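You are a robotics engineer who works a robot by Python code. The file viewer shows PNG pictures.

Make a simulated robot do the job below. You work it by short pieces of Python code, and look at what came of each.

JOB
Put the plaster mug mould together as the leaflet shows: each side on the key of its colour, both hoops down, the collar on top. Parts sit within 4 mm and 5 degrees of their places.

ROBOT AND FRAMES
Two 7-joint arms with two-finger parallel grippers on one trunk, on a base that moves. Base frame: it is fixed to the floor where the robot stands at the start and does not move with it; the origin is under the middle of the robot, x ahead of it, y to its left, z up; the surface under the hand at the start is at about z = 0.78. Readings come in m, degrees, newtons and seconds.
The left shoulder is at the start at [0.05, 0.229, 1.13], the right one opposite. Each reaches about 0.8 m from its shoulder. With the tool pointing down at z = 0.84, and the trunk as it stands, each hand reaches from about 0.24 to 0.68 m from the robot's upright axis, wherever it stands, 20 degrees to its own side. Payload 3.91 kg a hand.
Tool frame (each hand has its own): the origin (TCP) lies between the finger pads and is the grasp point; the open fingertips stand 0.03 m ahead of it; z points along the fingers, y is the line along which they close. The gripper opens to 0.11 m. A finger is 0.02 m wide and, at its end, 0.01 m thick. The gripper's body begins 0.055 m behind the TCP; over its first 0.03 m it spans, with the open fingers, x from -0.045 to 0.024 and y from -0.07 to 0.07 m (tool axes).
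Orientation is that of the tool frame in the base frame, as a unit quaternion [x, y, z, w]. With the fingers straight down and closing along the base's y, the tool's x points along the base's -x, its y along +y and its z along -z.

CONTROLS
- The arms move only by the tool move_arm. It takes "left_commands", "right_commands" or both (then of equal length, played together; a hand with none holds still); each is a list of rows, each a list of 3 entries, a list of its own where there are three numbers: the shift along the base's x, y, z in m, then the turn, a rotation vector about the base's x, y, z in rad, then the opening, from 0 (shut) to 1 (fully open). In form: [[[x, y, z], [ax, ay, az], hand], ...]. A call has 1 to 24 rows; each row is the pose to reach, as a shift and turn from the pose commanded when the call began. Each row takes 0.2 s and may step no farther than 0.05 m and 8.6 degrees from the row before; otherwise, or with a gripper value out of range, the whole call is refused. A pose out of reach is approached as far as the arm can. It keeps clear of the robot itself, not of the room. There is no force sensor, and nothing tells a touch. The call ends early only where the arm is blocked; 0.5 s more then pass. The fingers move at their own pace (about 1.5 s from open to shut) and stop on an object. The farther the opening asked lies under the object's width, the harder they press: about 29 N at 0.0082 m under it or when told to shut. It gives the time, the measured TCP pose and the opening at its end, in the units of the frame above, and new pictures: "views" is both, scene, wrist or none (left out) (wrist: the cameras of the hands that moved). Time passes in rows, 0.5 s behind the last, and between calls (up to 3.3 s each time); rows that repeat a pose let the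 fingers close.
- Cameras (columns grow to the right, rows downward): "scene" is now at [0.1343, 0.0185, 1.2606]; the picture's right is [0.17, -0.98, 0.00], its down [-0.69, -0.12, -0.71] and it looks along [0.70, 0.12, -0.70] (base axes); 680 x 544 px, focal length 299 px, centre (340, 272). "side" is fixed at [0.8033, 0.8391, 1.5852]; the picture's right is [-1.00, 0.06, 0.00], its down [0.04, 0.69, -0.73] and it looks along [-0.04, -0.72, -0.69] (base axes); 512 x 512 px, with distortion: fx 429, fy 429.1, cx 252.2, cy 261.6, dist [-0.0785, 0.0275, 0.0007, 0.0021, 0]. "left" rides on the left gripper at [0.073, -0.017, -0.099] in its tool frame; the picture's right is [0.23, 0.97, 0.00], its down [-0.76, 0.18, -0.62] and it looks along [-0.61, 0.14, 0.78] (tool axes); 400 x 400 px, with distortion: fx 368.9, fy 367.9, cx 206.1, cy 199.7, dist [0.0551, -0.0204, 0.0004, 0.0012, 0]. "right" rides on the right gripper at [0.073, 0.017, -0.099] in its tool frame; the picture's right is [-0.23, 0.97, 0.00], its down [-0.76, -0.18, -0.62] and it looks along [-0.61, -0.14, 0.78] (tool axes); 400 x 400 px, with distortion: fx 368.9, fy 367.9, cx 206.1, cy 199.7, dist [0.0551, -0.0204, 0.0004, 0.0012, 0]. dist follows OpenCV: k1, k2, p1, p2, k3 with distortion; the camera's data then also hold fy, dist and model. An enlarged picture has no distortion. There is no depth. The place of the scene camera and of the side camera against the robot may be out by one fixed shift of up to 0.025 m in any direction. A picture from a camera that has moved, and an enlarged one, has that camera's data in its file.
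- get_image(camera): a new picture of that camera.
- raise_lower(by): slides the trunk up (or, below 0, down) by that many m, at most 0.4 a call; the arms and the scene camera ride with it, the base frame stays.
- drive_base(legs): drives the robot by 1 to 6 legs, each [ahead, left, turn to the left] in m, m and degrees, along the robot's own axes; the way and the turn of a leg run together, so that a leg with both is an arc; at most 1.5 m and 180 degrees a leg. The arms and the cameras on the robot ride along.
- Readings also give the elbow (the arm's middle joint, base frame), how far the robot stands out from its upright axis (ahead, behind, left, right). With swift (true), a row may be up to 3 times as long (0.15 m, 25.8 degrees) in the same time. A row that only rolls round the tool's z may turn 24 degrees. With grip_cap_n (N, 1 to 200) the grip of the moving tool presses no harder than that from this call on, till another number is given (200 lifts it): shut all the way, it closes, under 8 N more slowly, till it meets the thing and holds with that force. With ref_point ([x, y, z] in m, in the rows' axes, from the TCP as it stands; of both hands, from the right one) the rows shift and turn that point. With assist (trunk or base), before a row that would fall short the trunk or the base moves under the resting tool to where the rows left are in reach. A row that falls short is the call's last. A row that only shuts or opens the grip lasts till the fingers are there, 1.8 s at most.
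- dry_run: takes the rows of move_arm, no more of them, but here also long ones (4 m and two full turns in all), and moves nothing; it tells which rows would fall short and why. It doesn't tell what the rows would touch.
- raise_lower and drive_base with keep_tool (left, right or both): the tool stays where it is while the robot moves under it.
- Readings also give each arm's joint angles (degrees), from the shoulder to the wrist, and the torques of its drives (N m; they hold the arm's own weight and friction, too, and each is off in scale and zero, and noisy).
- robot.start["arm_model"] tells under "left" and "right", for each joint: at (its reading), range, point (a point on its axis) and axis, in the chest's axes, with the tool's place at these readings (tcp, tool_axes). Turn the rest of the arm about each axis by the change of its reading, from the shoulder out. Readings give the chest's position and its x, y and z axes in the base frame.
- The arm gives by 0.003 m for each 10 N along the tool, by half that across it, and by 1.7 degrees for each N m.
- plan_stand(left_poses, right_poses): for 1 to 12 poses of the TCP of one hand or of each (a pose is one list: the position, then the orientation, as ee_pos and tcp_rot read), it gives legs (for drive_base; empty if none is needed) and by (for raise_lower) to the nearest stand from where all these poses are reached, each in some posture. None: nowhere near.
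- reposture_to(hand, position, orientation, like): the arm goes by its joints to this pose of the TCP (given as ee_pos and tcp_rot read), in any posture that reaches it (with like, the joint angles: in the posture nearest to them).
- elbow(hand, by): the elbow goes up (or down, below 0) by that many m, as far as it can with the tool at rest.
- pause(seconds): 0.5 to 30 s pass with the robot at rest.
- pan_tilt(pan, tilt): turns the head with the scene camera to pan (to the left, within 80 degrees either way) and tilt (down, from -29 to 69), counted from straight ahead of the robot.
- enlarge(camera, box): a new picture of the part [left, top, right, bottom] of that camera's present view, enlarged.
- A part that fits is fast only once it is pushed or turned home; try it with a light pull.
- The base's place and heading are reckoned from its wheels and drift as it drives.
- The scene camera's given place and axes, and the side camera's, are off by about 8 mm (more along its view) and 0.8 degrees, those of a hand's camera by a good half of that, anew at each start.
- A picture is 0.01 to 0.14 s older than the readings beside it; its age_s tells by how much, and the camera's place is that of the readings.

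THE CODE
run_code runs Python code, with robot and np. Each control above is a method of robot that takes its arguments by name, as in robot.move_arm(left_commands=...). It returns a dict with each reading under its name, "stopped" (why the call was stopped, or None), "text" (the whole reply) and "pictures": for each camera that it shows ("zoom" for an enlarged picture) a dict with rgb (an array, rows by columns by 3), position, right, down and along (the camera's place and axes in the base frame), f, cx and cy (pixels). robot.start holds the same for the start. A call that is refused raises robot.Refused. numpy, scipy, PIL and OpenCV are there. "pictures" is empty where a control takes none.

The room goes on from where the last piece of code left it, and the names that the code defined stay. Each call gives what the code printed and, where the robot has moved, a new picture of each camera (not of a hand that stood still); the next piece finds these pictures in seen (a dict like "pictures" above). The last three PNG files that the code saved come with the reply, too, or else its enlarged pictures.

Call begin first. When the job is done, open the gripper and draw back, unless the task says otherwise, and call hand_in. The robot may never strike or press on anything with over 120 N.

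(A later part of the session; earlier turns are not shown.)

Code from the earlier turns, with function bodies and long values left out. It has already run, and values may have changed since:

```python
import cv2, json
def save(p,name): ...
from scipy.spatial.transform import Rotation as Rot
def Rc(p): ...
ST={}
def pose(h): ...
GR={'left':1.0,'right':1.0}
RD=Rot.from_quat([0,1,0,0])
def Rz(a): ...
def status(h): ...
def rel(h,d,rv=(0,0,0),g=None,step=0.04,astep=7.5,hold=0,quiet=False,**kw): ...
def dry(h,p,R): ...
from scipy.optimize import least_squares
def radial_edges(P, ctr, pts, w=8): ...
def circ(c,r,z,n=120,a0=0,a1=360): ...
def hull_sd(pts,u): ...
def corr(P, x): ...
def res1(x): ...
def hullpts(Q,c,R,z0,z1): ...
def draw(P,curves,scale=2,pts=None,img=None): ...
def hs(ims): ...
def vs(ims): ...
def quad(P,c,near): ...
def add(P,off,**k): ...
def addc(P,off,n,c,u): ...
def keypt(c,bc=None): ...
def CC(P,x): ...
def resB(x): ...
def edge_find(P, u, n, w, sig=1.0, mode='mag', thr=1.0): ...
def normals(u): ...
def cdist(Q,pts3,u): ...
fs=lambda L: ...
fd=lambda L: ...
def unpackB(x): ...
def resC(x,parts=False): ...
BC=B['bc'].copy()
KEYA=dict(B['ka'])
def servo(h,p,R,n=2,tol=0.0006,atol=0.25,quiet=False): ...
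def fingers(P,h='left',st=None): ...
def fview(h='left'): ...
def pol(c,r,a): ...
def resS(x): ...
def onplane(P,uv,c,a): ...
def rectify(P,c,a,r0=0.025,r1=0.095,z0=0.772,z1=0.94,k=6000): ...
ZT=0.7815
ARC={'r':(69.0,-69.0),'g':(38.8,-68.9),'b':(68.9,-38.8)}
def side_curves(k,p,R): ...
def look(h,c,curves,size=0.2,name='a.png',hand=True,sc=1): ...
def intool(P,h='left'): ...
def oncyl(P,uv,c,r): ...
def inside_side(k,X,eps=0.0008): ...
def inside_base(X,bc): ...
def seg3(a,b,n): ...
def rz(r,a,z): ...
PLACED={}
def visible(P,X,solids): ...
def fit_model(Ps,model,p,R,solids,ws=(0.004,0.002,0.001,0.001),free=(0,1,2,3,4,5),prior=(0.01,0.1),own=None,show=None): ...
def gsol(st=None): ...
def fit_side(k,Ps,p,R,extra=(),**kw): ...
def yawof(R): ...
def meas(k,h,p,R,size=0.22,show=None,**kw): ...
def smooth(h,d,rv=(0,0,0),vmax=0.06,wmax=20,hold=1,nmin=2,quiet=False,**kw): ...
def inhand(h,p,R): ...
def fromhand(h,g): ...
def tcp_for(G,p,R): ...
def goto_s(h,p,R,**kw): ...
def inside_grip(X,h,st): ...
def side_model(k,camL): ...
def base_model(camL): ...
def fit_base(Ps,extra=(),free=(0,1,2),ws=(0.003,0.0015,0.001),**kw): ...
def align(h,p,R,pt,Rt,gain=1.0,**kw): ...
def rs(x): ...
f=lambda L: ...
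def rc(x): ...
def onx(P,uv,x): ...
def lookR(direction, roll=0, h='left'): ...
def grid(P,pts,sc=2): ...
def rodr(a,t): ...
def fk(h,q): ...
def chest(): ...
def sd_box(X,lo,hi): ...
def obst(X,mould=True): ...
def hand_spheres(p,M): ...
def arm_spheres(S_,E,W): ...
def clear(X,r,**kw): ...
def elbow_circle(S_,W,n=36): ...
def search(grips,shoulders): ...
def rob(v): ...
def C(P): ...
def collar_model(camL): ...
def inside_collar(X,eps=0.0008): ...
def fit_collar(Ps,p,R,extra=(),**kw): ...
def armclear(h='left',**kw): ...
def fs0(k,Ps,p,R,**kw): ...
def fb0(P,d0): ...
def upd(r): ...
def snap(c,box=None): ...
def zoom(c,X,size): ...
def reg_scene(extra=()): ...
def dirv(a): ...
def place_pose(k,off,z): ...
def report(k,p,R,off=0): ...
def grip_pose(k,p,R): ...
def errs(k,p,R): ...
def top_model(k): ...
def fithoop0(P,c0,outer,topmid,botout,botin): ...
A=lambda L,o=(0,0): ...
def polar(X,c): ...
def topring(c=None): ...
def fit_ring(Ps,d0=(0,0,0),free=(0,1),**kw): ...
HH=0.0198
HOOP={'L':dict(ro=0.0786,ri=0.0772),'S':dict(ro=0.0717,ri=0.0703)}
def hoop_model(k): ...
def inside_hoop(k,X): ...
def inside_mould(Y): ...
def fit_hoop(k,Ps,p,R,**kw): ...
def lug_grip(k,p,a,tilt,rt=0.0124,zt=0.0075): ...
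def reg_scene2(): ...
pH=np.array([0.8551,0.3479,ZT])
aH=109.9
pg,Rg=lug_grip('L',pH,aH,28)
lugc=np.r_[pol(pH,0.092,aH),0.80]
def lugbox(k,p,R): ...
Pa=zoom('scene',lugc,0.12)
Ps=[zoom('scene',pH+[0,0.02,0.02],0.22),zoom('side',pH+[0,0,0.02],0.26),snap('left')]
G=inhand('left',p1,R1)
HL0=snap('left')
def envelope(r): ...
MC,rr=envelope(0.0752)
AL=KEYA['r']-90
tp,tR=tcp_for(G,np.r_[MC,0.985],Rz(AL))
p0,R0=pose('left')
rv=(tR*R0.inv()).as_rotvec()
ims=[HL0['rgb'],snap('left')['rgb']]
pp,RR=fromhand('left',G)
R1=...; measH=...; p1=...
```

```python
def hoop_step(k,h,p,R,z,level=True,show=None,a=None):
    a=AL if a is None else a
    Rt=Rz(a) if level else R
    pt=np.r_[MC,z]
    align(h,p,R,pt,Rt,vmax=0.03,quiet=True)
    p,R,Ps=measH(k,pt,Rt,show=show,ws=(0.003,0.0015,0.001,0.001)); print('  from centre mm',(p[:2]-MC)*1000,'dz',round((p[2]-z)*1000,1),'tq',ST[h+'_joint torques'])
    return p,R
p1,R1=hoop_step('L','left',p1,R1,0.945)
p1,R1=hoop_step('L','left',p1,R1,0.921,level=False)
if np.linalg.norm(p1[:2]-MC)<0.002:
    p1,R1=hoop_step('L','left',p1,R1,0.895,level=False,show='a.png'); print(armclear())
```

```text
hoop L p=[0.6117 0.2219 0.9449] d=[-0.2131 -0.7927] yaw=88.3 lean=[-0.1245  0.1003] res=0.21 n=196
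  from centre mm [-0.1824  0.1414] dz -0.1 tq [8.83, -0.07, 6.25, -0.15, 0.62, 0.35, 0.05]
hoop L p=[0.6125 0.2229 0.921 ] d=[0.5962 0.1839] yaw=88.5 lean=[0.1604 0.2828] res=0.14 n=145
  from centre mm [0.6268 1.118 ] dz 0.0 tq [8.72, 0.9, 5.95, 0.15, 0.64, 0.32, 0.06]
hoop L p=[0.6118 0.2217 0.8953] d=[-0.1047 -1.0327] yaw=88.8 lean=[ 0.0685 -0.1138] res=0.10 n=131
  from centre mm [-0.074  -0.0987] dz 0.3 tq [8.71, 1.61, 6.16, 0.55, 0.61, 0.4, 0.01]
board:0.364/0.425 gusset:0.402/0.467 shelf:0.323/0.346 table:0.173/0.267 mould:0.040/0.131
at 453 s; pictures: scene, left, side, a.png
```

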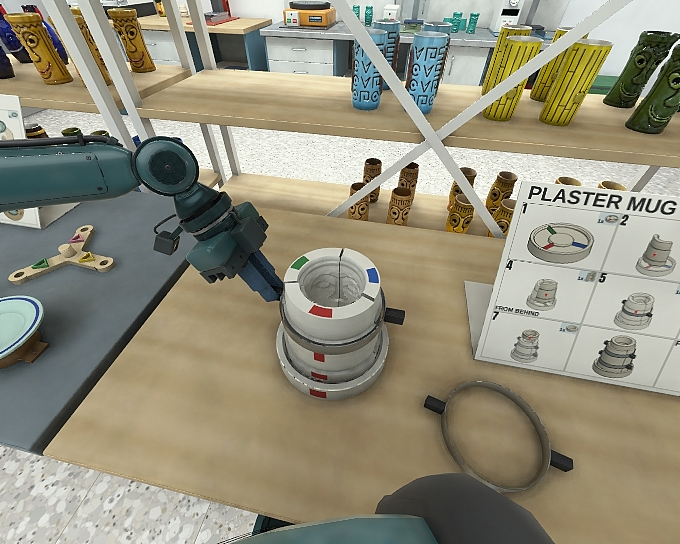

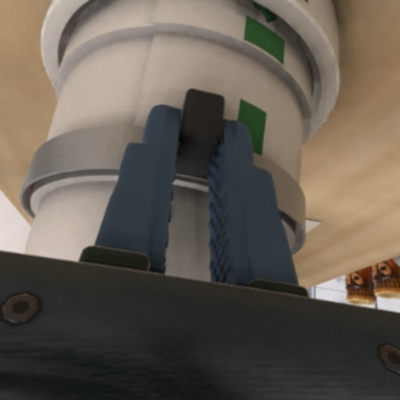

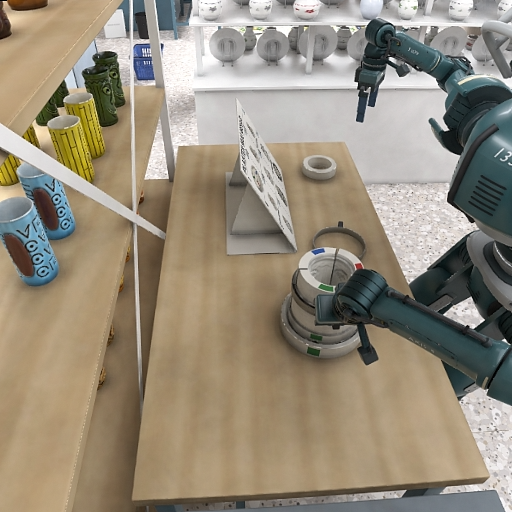

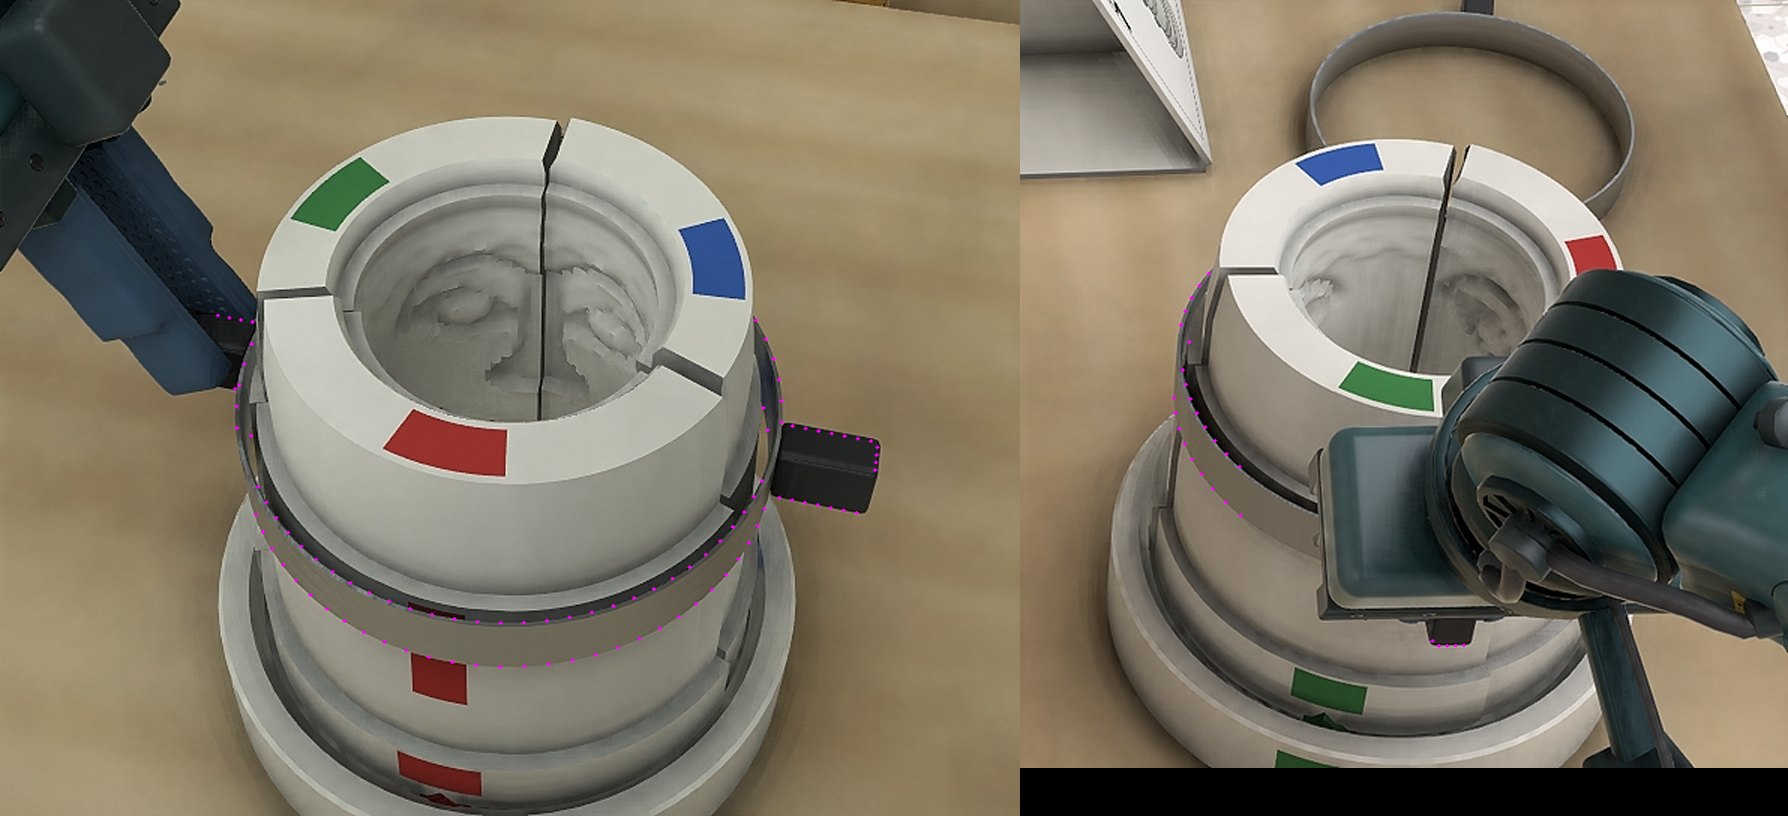

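```python
def leanof(R): return np.degrees(np.linalg.norm(R.apply([0,0,1])[:2]))
for z in (0.875,0.860,0.850,0.843):
    p1,R1=hoop_step('L','left',p1,R1,z,level=False,show='a.png')
    if leanof(R1)>1.2 or abs(p1[2]-z)>0.002: print('halt'); break
print(armclear(),status('left'))
```

```text
hoop L p=[0.6122 0.2217 0.8747] d=[ 0.3192 -1.0378] yaw=88.8 lean=[ 0.1607 -0.0785] res=0.11 n=121
  from centre mm [ 0.3499 -0.1037] dz -0.3 tq [8.68, 0.95, 5.83, 1.12, 0.68, 0.32, 0.0]
hoop L p=[0.6113 0.2219 0.8597] d=[-0.6297 -0.819 ] yaw=88.8 lean=[0.7072 0.2553] res=0.15 n=116
  from centre mm [-0.5991  0.1151] dz -0.3 tq [8.84, 0.98, 5.73, 0.92, 0.55, 0.34, 0.0]
hoop L p=[0.6117 0.222  0.8495] d=[-0.239  -0.7514] yaw=88.3 lean=[-0.6586  1.3703] res=0.25 n=116
  from centre mm [-0.2083  0.1826] dz -0.5 tq [8.9, 1.13, 5.59, 0.89, 0.6, 0.37, 0.0]
halt
board:0.355/0.416 gusset:0.397/0.455 shelf:0.323/0.346 table:0.126/0.220 mould:0.017/0.098 left p=[0.6148 0.3262 0.8848] x=[ 0.017  0.879 -0.476] z=[-0.02  -0.475 -0.879] w=0.0132 q=[80.1, 61.7, -96.3, 109.7, 102.9, -58.0, -50.7] elb=[0.4127, 0.6253, 1.1227]
at 457 s; pictures: scene, left, side, a.png
```

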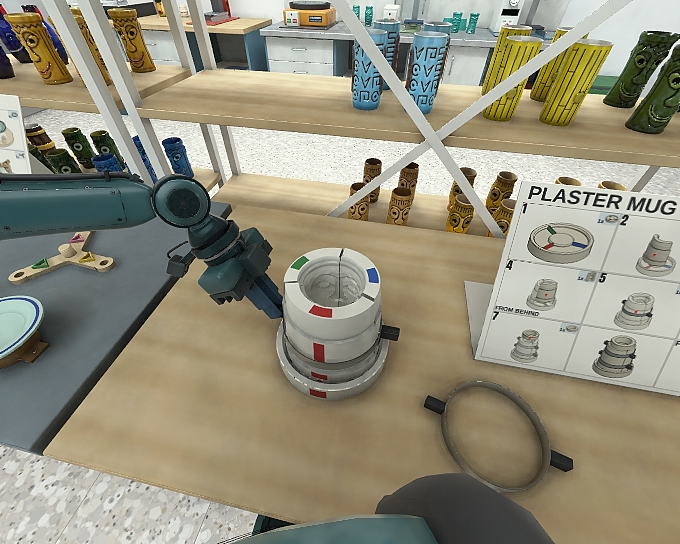

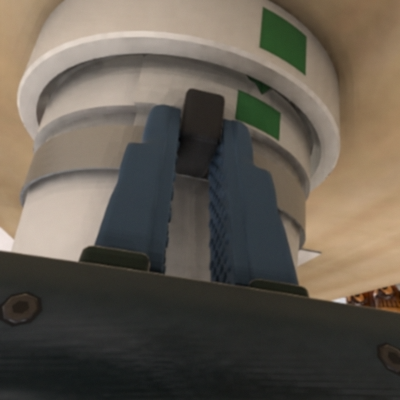

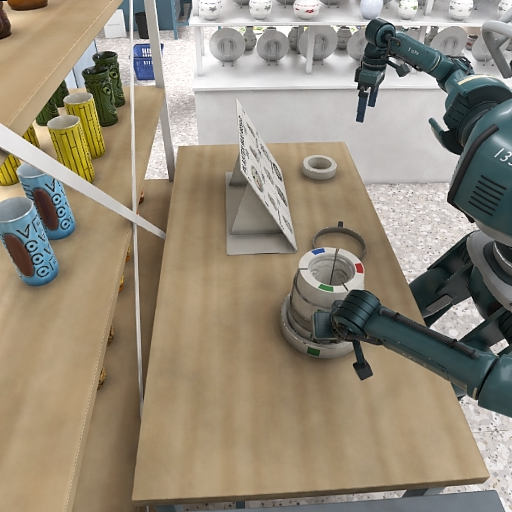

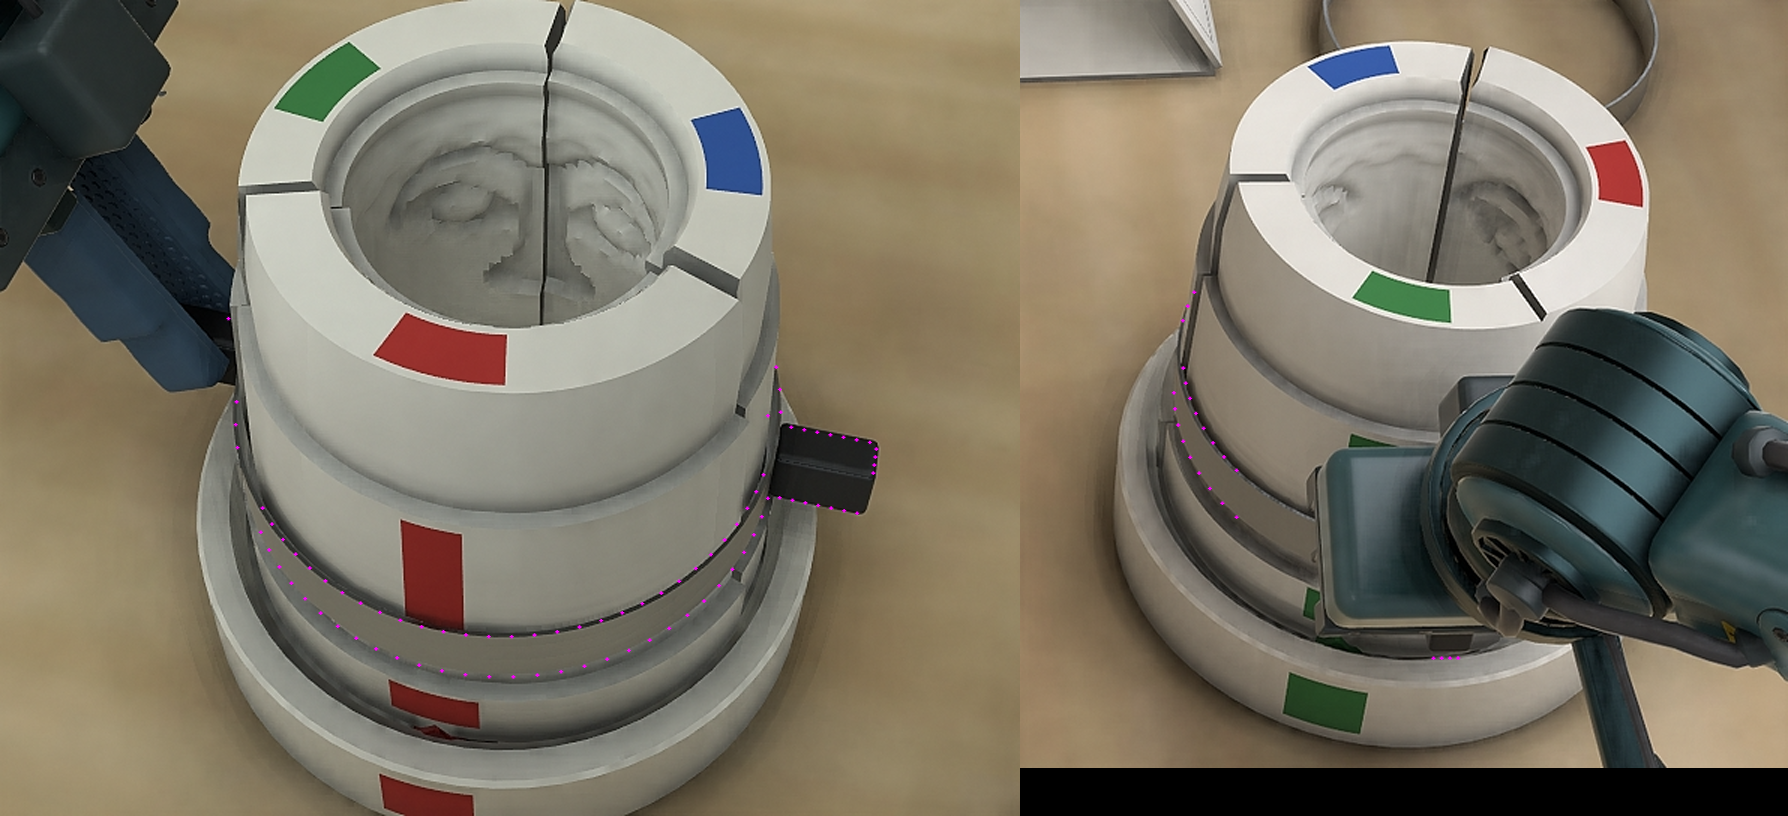

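```python
ims=[snap('left')['rgb']];zs=[]
for dz in (-0.005,-0.004,-0.003):
    smooth('left',[0,0,dz],vmax=0.01,hold=2); print(ST['left_joint torques'])
    ims.append(snap('left')['rgb']); zs.append(zoom('scene',np.r_[BC,0.85],0.22)['rgb'])
save(hs(ims),'a.png'); save(hs(zs),'b.png')
```

```text
left p=[0.6144 0.3258 0.8791] x=[ 0.017  0.879 -0.476] z=[-0.02  -0.475 -0.879] w=0.0132 q=[79.4, 61.3, -96.5, 109.3, 102.4, -57.3, -50.8] elb=[0.4129, 0.6235, 1.1141]
[8.59, 0.93, 5.77, 1.25, 0.65, 0.36, 0.01]
left p=[0.6139 0.3238 0.8763] x=[ 0.018  0.878 -0.479] z=[-0.021 -0.478 -0.878] w=0.0132 q=[83.0, 61.3, -100.4, 109.5, 104.0, -56.0, -51.2] elb=[0.415, 0.6267, 1.1198]
[8.68, 0.86, 5.64, 0.31, 0.43, 0.28, 0.06]
left p=[0.6156 0.3247 0.8761] x=[ 0.019  0.879 -0.477] z=[-0.022 -0.477 -0.879] w=0.0132 q=[82.7, 61.2, -100.3, 109.3, 104.0, -56.0, -51.4] elb=[0.4137, 0.6236, 1.1236]
[7.65, 0.8, 4.08, 0.04, 0.09, 0.05, 0.18]
at 461 s; pictures: scene, left, side, a.png
```

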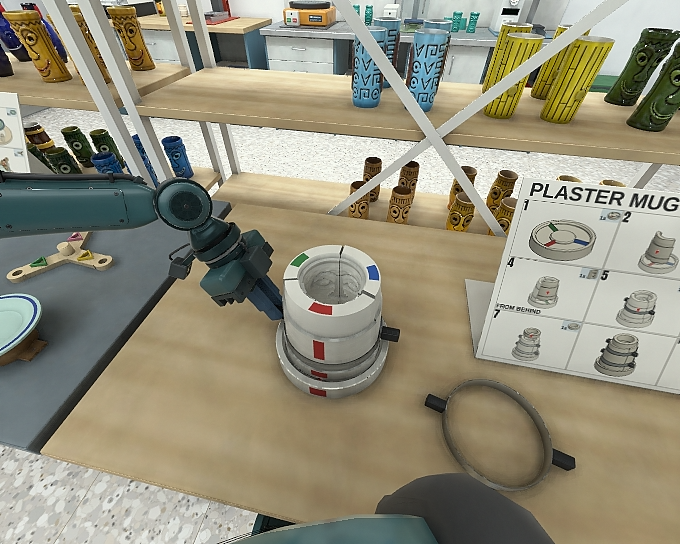

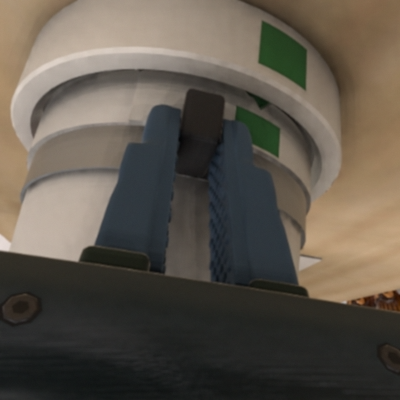

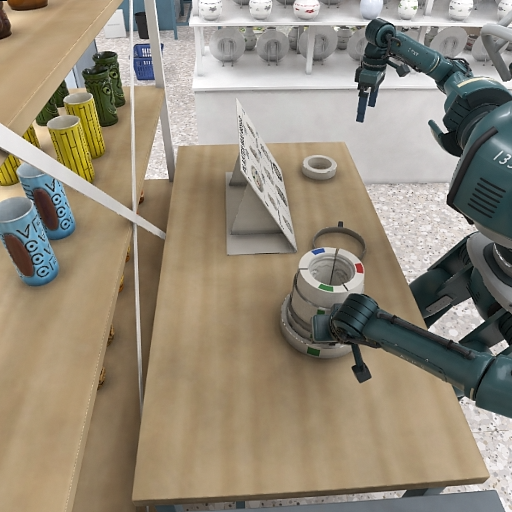

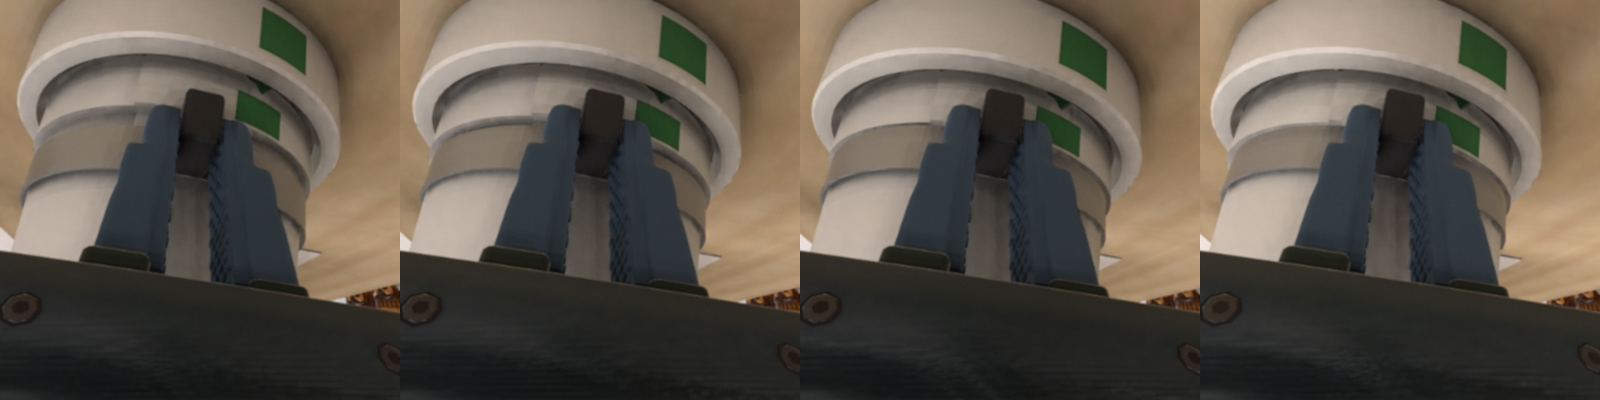

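```python
smooth('left',[0,0,0.001],vmax=0.01,hold=1,quiet=True)
rel('left',[0,0,0],g=0.3,hold=1)
p0,R0=pose('left')
smooth('left',R0.apply([0,0,-0.04])+[0,0.015,0],vmax=0.05,quiet=True)
smooth('left',[-0.03,0.07,-0.02],vmax=0.08)
Ph=snap('left')
smooth('left',[-0.04,0.06,0.12],vmax=0.15,quiet=True)
goto_s('left',[0.45,0.50,1.05],Rz(-40)*RD,vmax=0.15,wmax=30)
pHL,RHL,Pm=measH('L',np.r_[MC,0.8405],Rz(AL),size=0.26,ws=(0.002,0.001,0.001),show='a.png')
save(cv2.resize(Ph['rgb'],None,fx=2,fy=2,interpolation=cv2.INTER_CUBIC),'b.png')
save(hs([cv2.resize(P['rgb'],None,fx=1.5,fy=1.5,interpolation=cv2.INTER_CUBIC) for P in Pm]),'c.png')
```

```text
left p=[0.6151 0.3253 0.8753] x=[ 0.019  0.879 -0.477] z=[-0.022 -0.477 -0.879] w=0.0332 q=[82.6, 61.2, -100.3, 109.3, 103.9, -55.9, -51.4] elb=[0.4187, 0.6226, 1.1221]
left p=[0.5852 0.4294 0.8899] x=[ 0.018  0.878 -0.479] z=[-0.021 -0.478 -0.878] w=0.0332 q=[81.3, 77.9, -96.8, 109.7, 110.4, -63.6, -68.1] elb=[0.3344, 0.6617, 1.1302]
left p=[0.4499 0.5018 1.0495] x=[-0.765  0.645  0.003] z=[-0.004 -0.001 -1.   ] w=0.0332 q=[92.8, 99.3, -69.3, 136.7, 107.4, -106.4, -0.2] elb=[0.222, 0.6712, 1.1475]
hoop L p=[0.6138 0.2229 0.8382] d=[1.8702 0.1832] yaw=89.9 lean=[-1.8984 -1.4743] res=0.25 n=135
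at 472 s; pictures: scene, left, side, a.png, b.png, c.png
```

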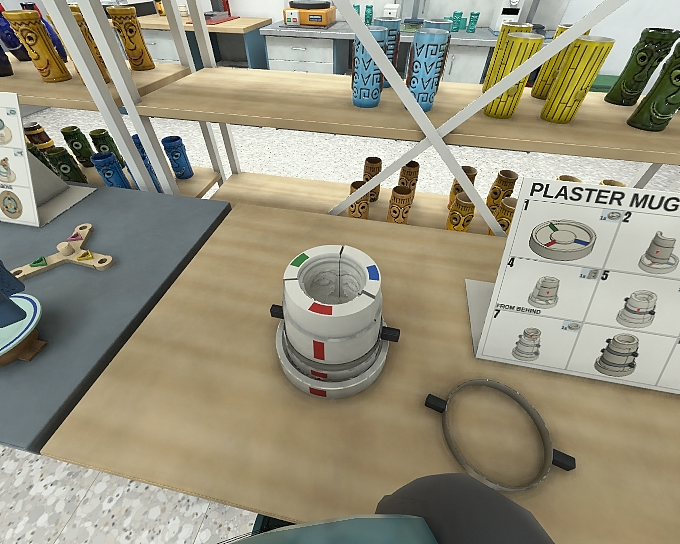

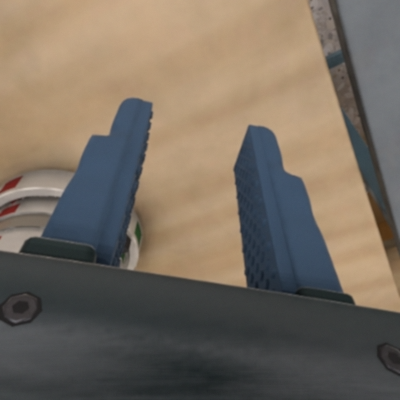

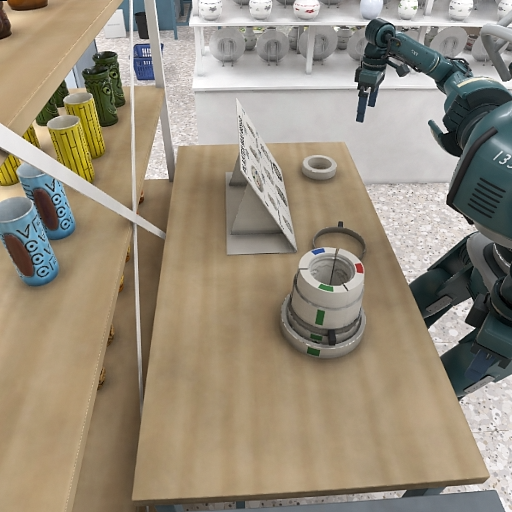

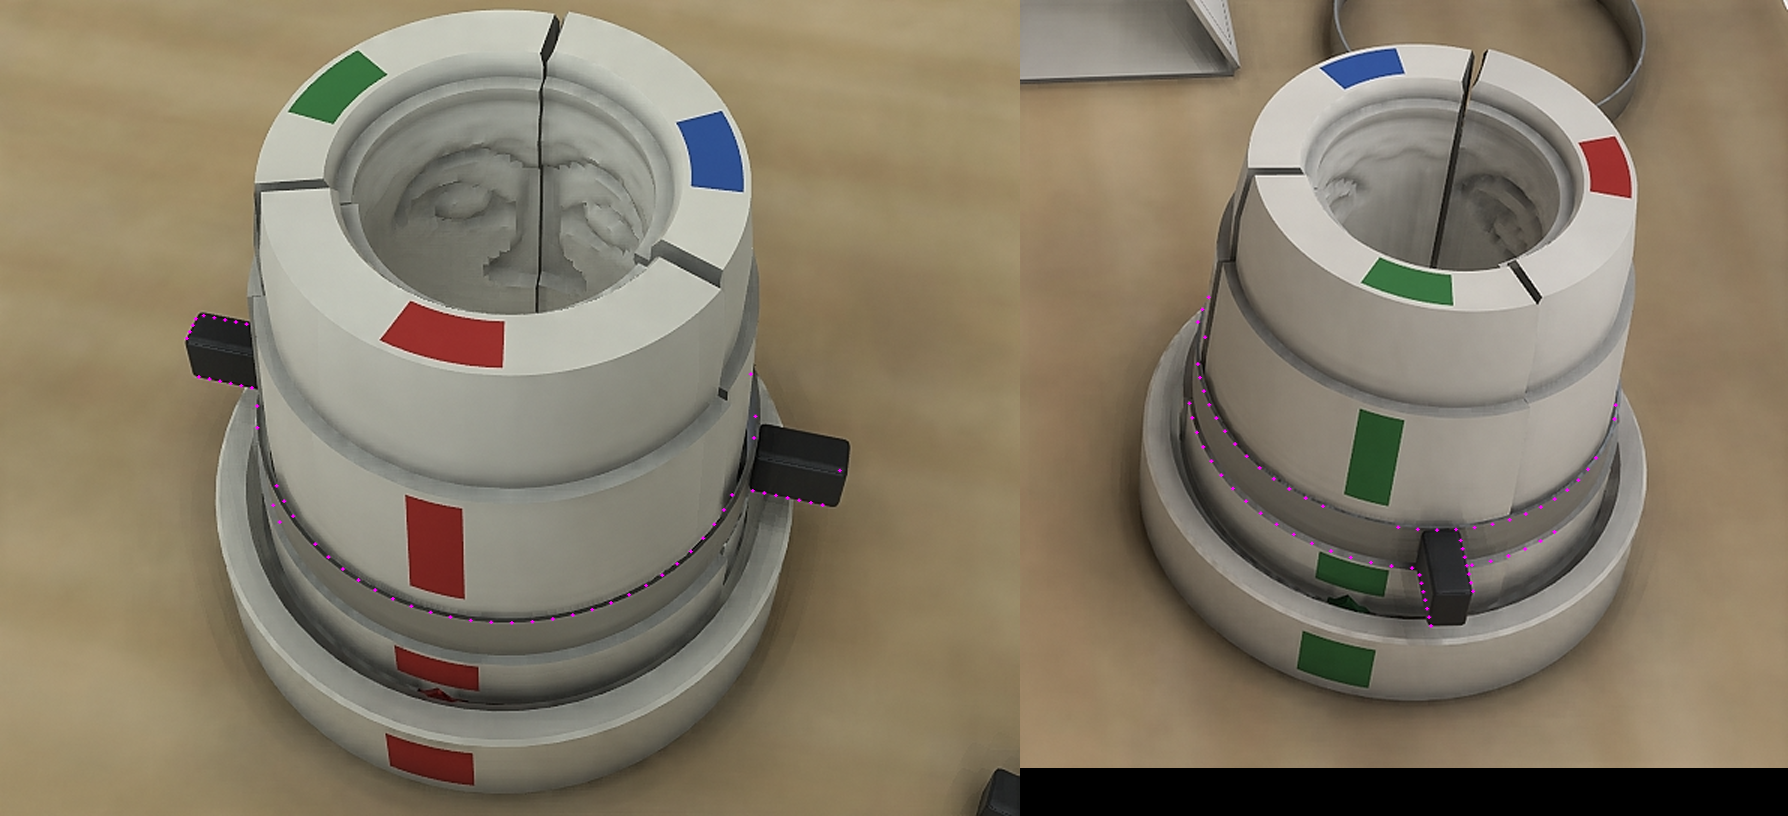

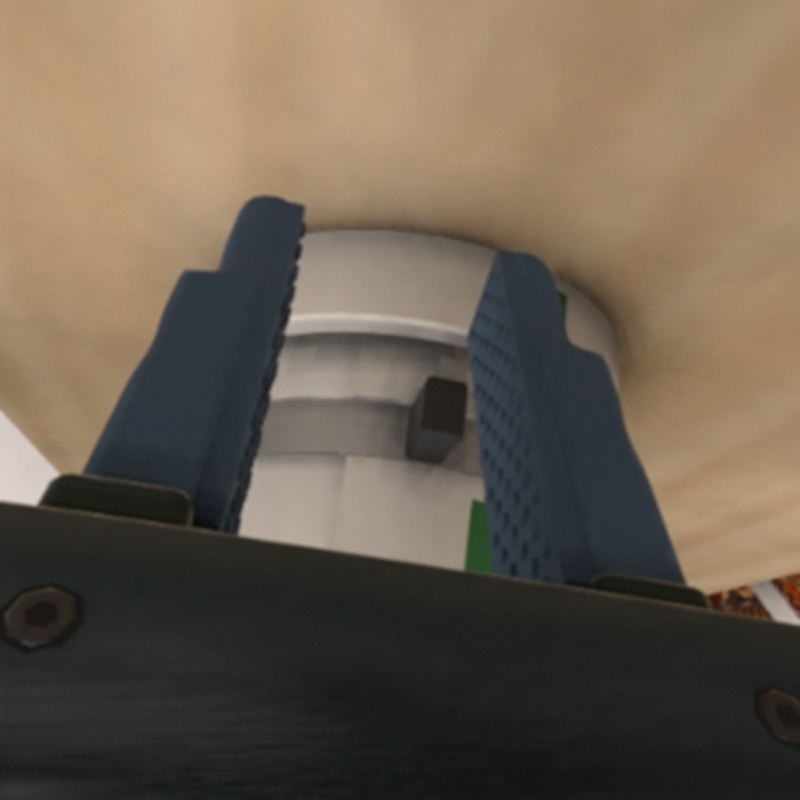

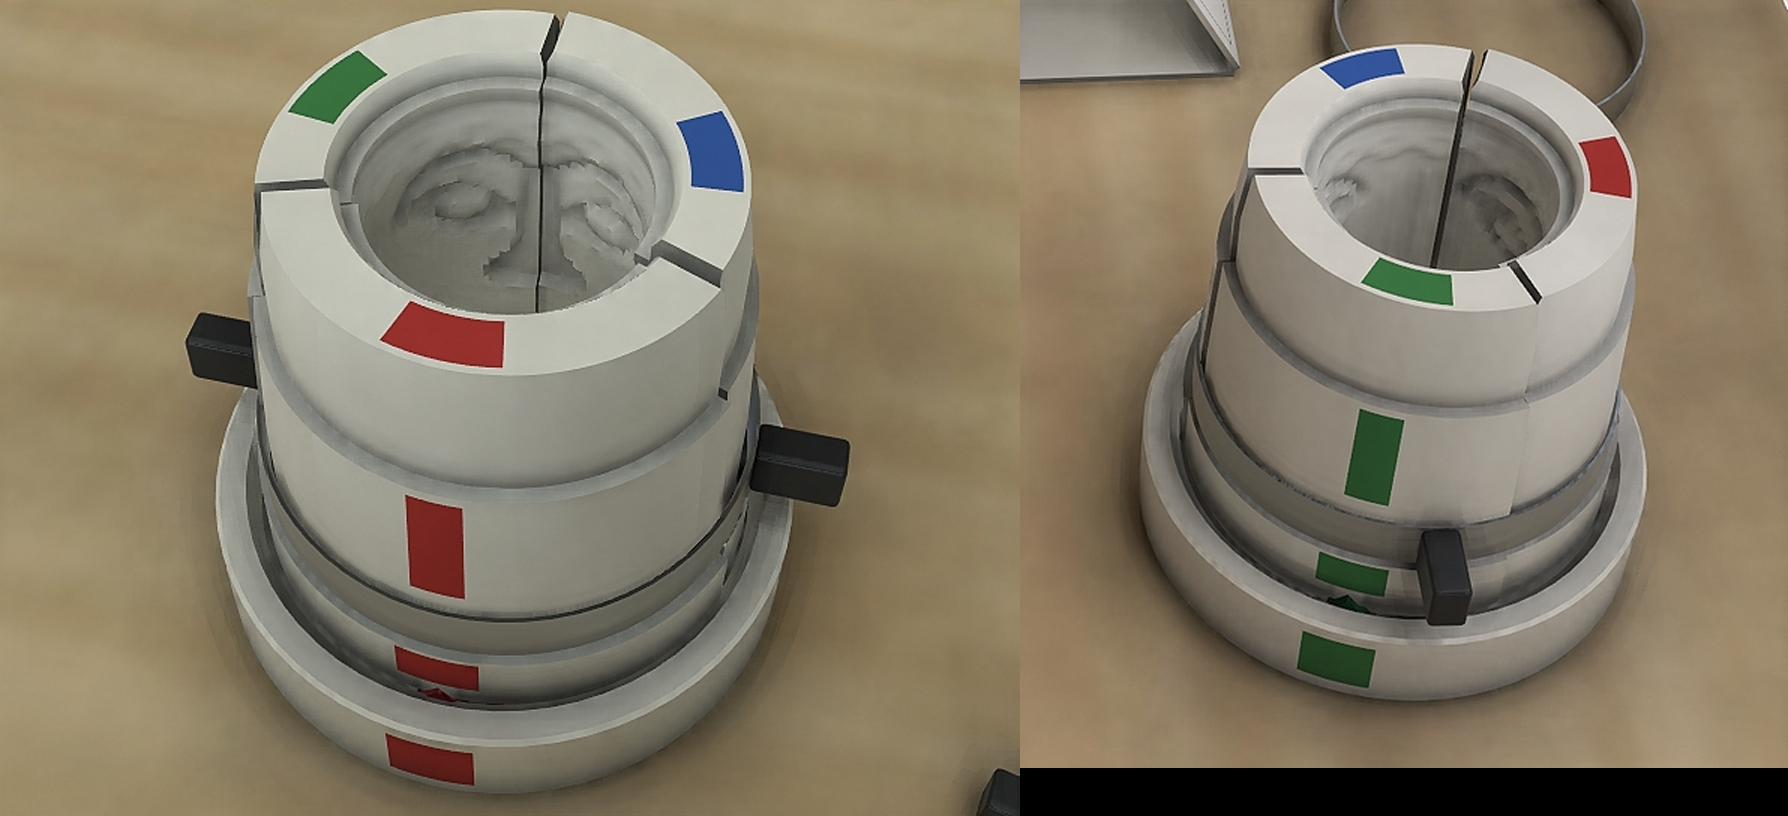

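```python
print(status('left'));print(status('right')); print(GR)
Ps0=[snap('scene'),snap('side')]
save(hs([Ps0[0]['rgb'],Ps0[1]['rgb']]),'a.png')
pS,RS,Ps=measH('S',np.array([0.522,-0.039,ZT]),Rz(80),free=(0,1,5),show='b.png')
```

```text
left p=[0.4499 0.5018 1.0495] x=[-0.765  0.645  0.003] z=[-0.004 -0.001 -1.   ] w=0.0332 q=[92.8, 99.3, -69.3, 136.7, 107.4, -106.4, -0.2] elb=[0.222, 0.6712, 1.1475]
right p=[ 0.4204 -0.3353  1.0682] x=[-0.866  0.5    0.003] z=[-0.001  0.004 -1.   ] w=0.1102 q=[106.1, 111.4, -77.1, 125.4, -77.7, 116.0, -133.9] elb=[0.1595, -0.3907, 1.1239]
{'left': 0.3, 'right': 1.0}
hoop S p=[ 0.5217 -0.0378  0.7815] d=[ -90.2579 -260.566 ] yaw=79.1 lean=[0. 0.] res=0.21 n=225
at 472 s; pictures: a.png, b.png
```

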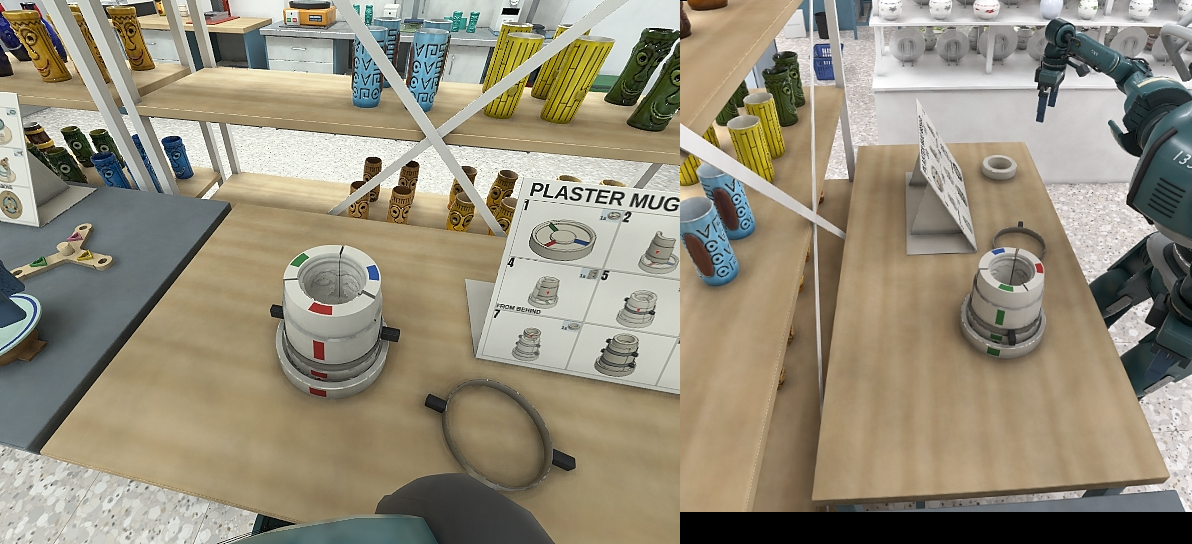

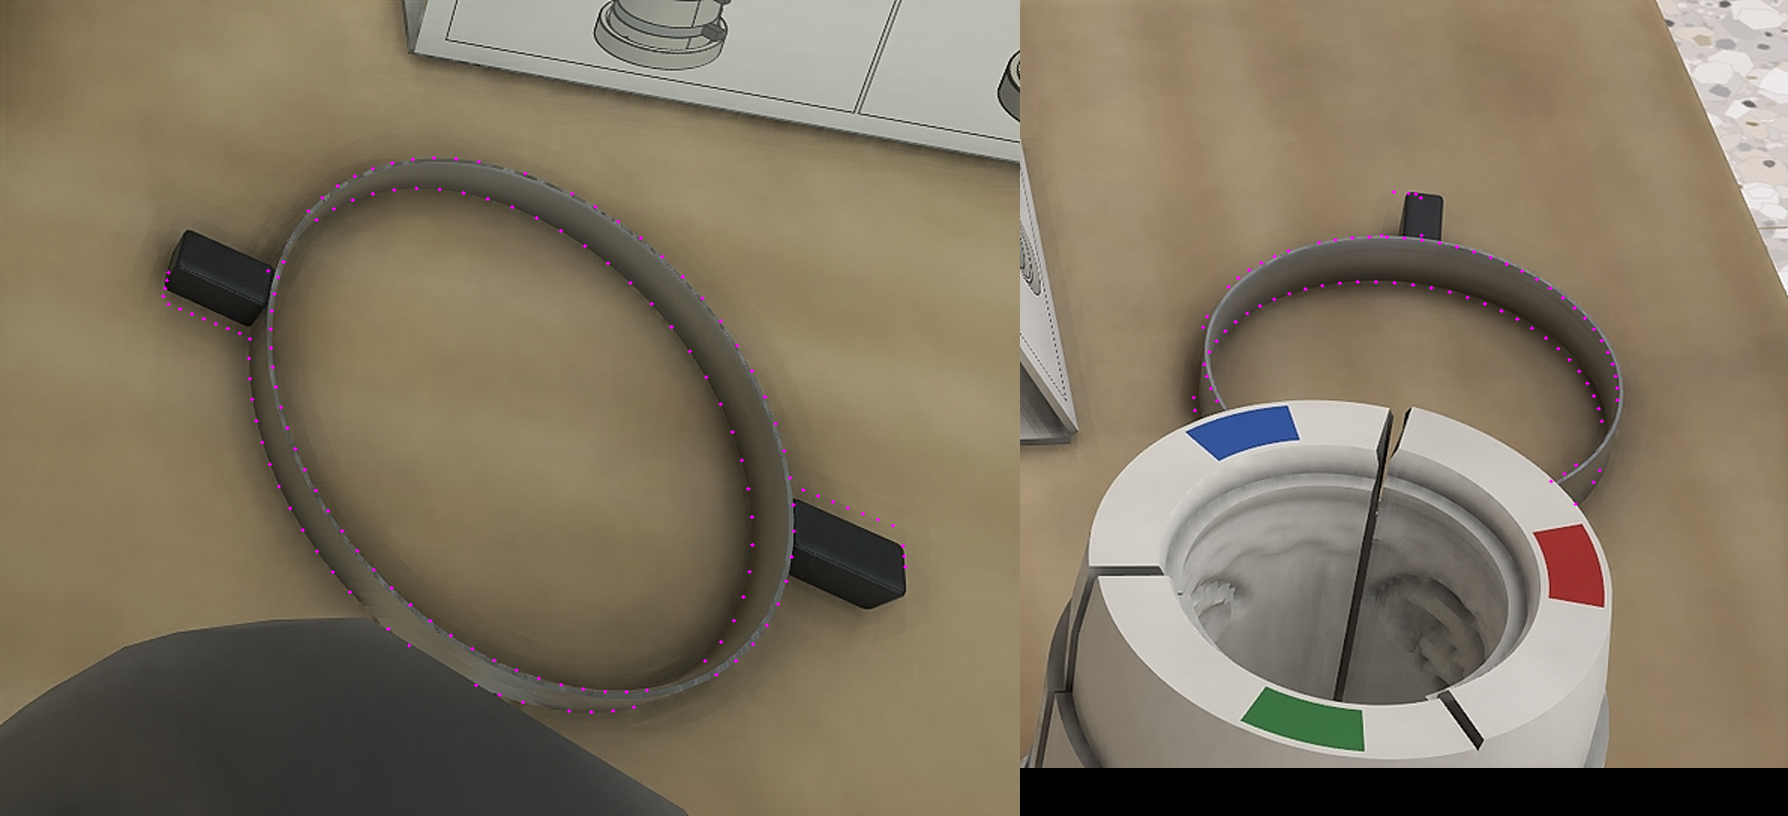

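```python
pS,RS,Ps=measH('S',pS,Rz(76.3),free=(0,1,5),show='b.png')
aS=yawof(RS)%360+180
for tilt in (0,10,20):
    tp,tR=lug_grip('S',pS,aS,tilt)
    print(tilt,tp,tR.as_matrix()[:,0],tR.as_matrix()[:,2]); print(dry('right',tp+[0,0,0.05],tR)[:400])
    tp2,tR2=lug_grip('S',np.r_[MC,0.985],AL+180,tilt)
    print(tp2); print(dry('right',tp2,tR2)[:400])
```

```text
hoop S p=[ 0.5216 -0.0379  0.7815] d=[ -90.3302 -260.5877] yaw=76.0 lean=[0. 0.] res=0.21 n=244
0 [ 0.5012 -0.1195  0.819 ] [-0.2419 -0.9703 -0.    ] [ 0.  0. -1.]
right hand would fall short: row 5, 6 (row 5: joint 7 at its end (1 is at the shoulder); short by 0.041 m and 15.0 degrees; another posture of the arm reaches the last pose; with assist the robot looks for a place from which the rows are in reach)
[0.6098 0.1377 1.0225]
right hand would fall short: row 6 (row 6: joint 7 at its end (1 is at the shoulder); short by 0.049 m and 12.0 degrees; another posture of the arm reaches the last pose; with assist the robot looks for a place from which the rows are in reach)
10 [ 0.5    -0.1245  0.8185] [-0.2382 -0.9556 -0.1736] [ 0.042   0.1685 -0.9848]
right hand would fall short: row 4, 5, 6 (row 4: joint 7 at its end (1 is at the shoulder); short by 0.023 m and 9.0 degrees; another posture of the arm reaches the last pose; with assist the robot looks for a place from which the rows are in reach)
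[0.6096 0.1325 1.022 ]
right hand would fall short: row 6 (row 6: joint 7 at its end (1 is at the shoulder); short by 0.057 m and 14.0 degrees; another posture of the arm reaches the last pose; with assist the robot looks for a place from which the rows are in reach)
20 [ 0.4988 -0.1294  0.8172] [-0.2273 -0.9118 -0.342 ] [ 0.0827  0.3319 -0.9397]
right hand would fall short: row 4, 5, 6 (row 4: joint 7 at its end (1 is at the shoulder); short by 0.048 m and 18.0 degrees; another posture of the arm reaches the last pose; with assist the robot looks for a place from which the rows are in reach)
[0.6095 0.1275 1.0207]
right hand would fall short: row 6 (row 6: joint 7 at its end (1 is at the shoulder); short by 0.066 m and 16.0 degrees; another posture of the arm reaches the last pose; with assist the robot looks for a place from which the rows are in reach)
at 472 s; pictures: scene, side, b.png
```

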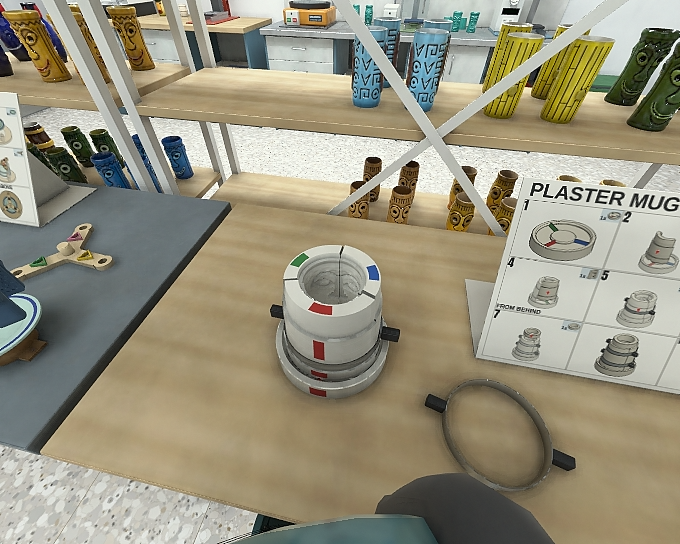

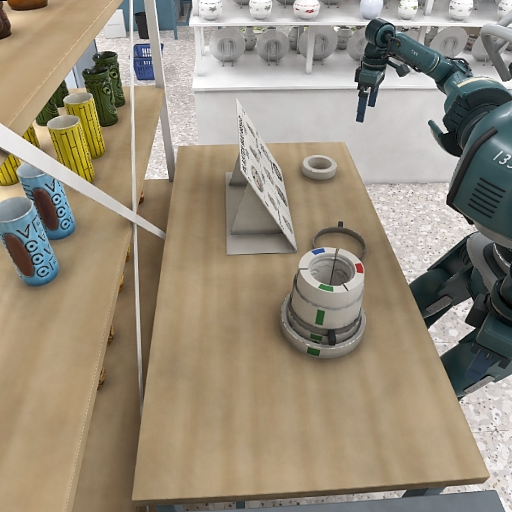

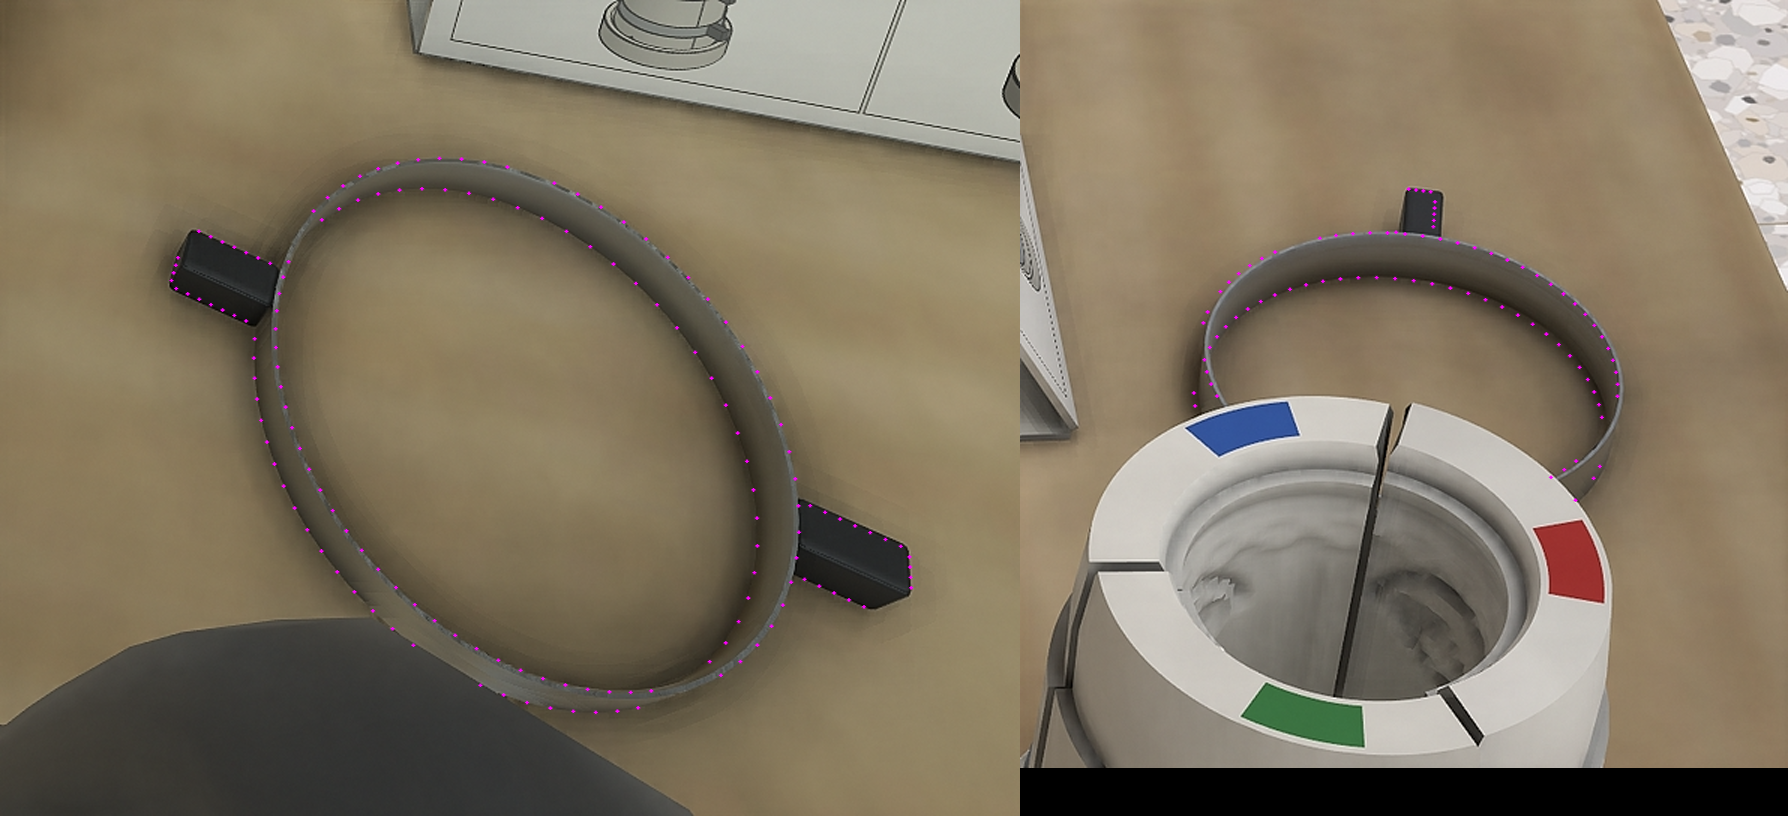

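```python
def ikn(h,p,R,q0,wq=0.002):
    cp,cR=chest(); rg=np.array(robot.start['arm_model'][h]['range'])
    def r(q):
        t,T,_,_=fk(h,q); return np.r_[(cp+cR@t-p)*100,Rot.from_matrix(cR@T@R.as_matrix().T).as_rotvec()*20,(q-q0)*wq]
    s=least_squares(r,np.clip(q0,rg[:,0]+0.1,rg[:,1]-0.1),bounds=(rg[:,0],rg[:,1]))
    pts=cp+fk(h,s.x)[2]@cR.T
    return np.round(s.x,1),np.round(np.linalg.norm(s.fun[:6]),3),np.round(pts[3],3)
q0=np.array(ST['right_joint angles'])
for tilt in (0,10):
  for base in ([106,111,-77,125,-77,110,120],[106,111,-77,125,103,-110,-60]):
    q=np.array(base,float)
    for lab,(p,a) in dict(pick=(pS,aS),high=(np.r_[MC,0.985],AL+180),down=(np.r_[MC,0.9147],AL+180)).items():
        tp,tR=lug_grip('S',p,a,tilt)
        q,e,E=ikn('right',tp,tR,q); print(tilt,lab,q,e,E)
p0,R0=pose('right')
rows=[[[0,0,0],[0,0,np.radians(-254*i/12)],1.0] for i in range(1,13)]
tp,tR=lug_grip('S',pS,aS,0)
tp2,tR2=lug_grip('S',np.r_[MC,0.985],AL+180,0)
for pp,an in ((tp+[0,0,0.1],-254),(tp,-254),(tp+[0,0,0.2],-254),(tp2,-241.5),(tp2-[0,0,0.07],-241.5)):
    rows.append([(pp-p0).tolist(),[0,0,np.radians(an)],1.0])
print(robot.dry_run(right_commands=rows)['text'])
```

```text
0 pick [  67.    68.6  -96.3  131.9 -115.4   75.6  171. ] 0.002 [ 0.372 -0.378  1.092]
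0 high [108.8  14.3 -99.4  97.4 -72.4  83.4 172. ] 0.004 [ 0.542 -0.154  1.241]
0 down [ 109.6   11.2 -112.6   98.8  -72.7   69.6  172. ] 0.002 [ 0.544 -0.139  1.241]
0 pick [ 67.   68.6 -96.3 132.   64.6 -75.6  -9. ] 0.002 [ 0.372 -0.378  1.092]
0 high [ 92.6  14.3 -80.9  97.4  93.8 -99.3  -5. ] 0.001 [ 0.557 -0.154  1.163]
0 down [ 86.2  15.  -86.3  98.8  86.8 -93.2  -5. ] 0.0 [ 0.556 -0.158  1.127]
10 pick [  67.6   76.3  -98.6  132.1 -112.1   62.2  163.1] 0.002 [ 0.336 -0.393  1.108]
10 high [101.9  21.9 -92.1 102.8 -77.3  80.  172. ] 0.003 [ 0.541 -0.193  1.206]
10 down [ 102.3   20.4 -105.1  104.   -79.8   67.   172. ] 0.003 [ 0.543 -0.187  1.204]
10 pick [ 67.6  76.3 -98.5 132.2  67.9 -62.2 -16.9] 0.002 [ 0.336 -0.393  1.108]
10 high [ 94.3  21.6 -83.4 102.8  96.9 -87.2  -6.7] 0.001 [ 0.546 -0.192  1.17 ]
10 down [ 87.8  22.1 -88.7 104.1  89.3 -81.   -6.7] 0.0 [ 0.546 -0.195  1.135]
every row is in reach
at 472 s; pictures: scene, side
```

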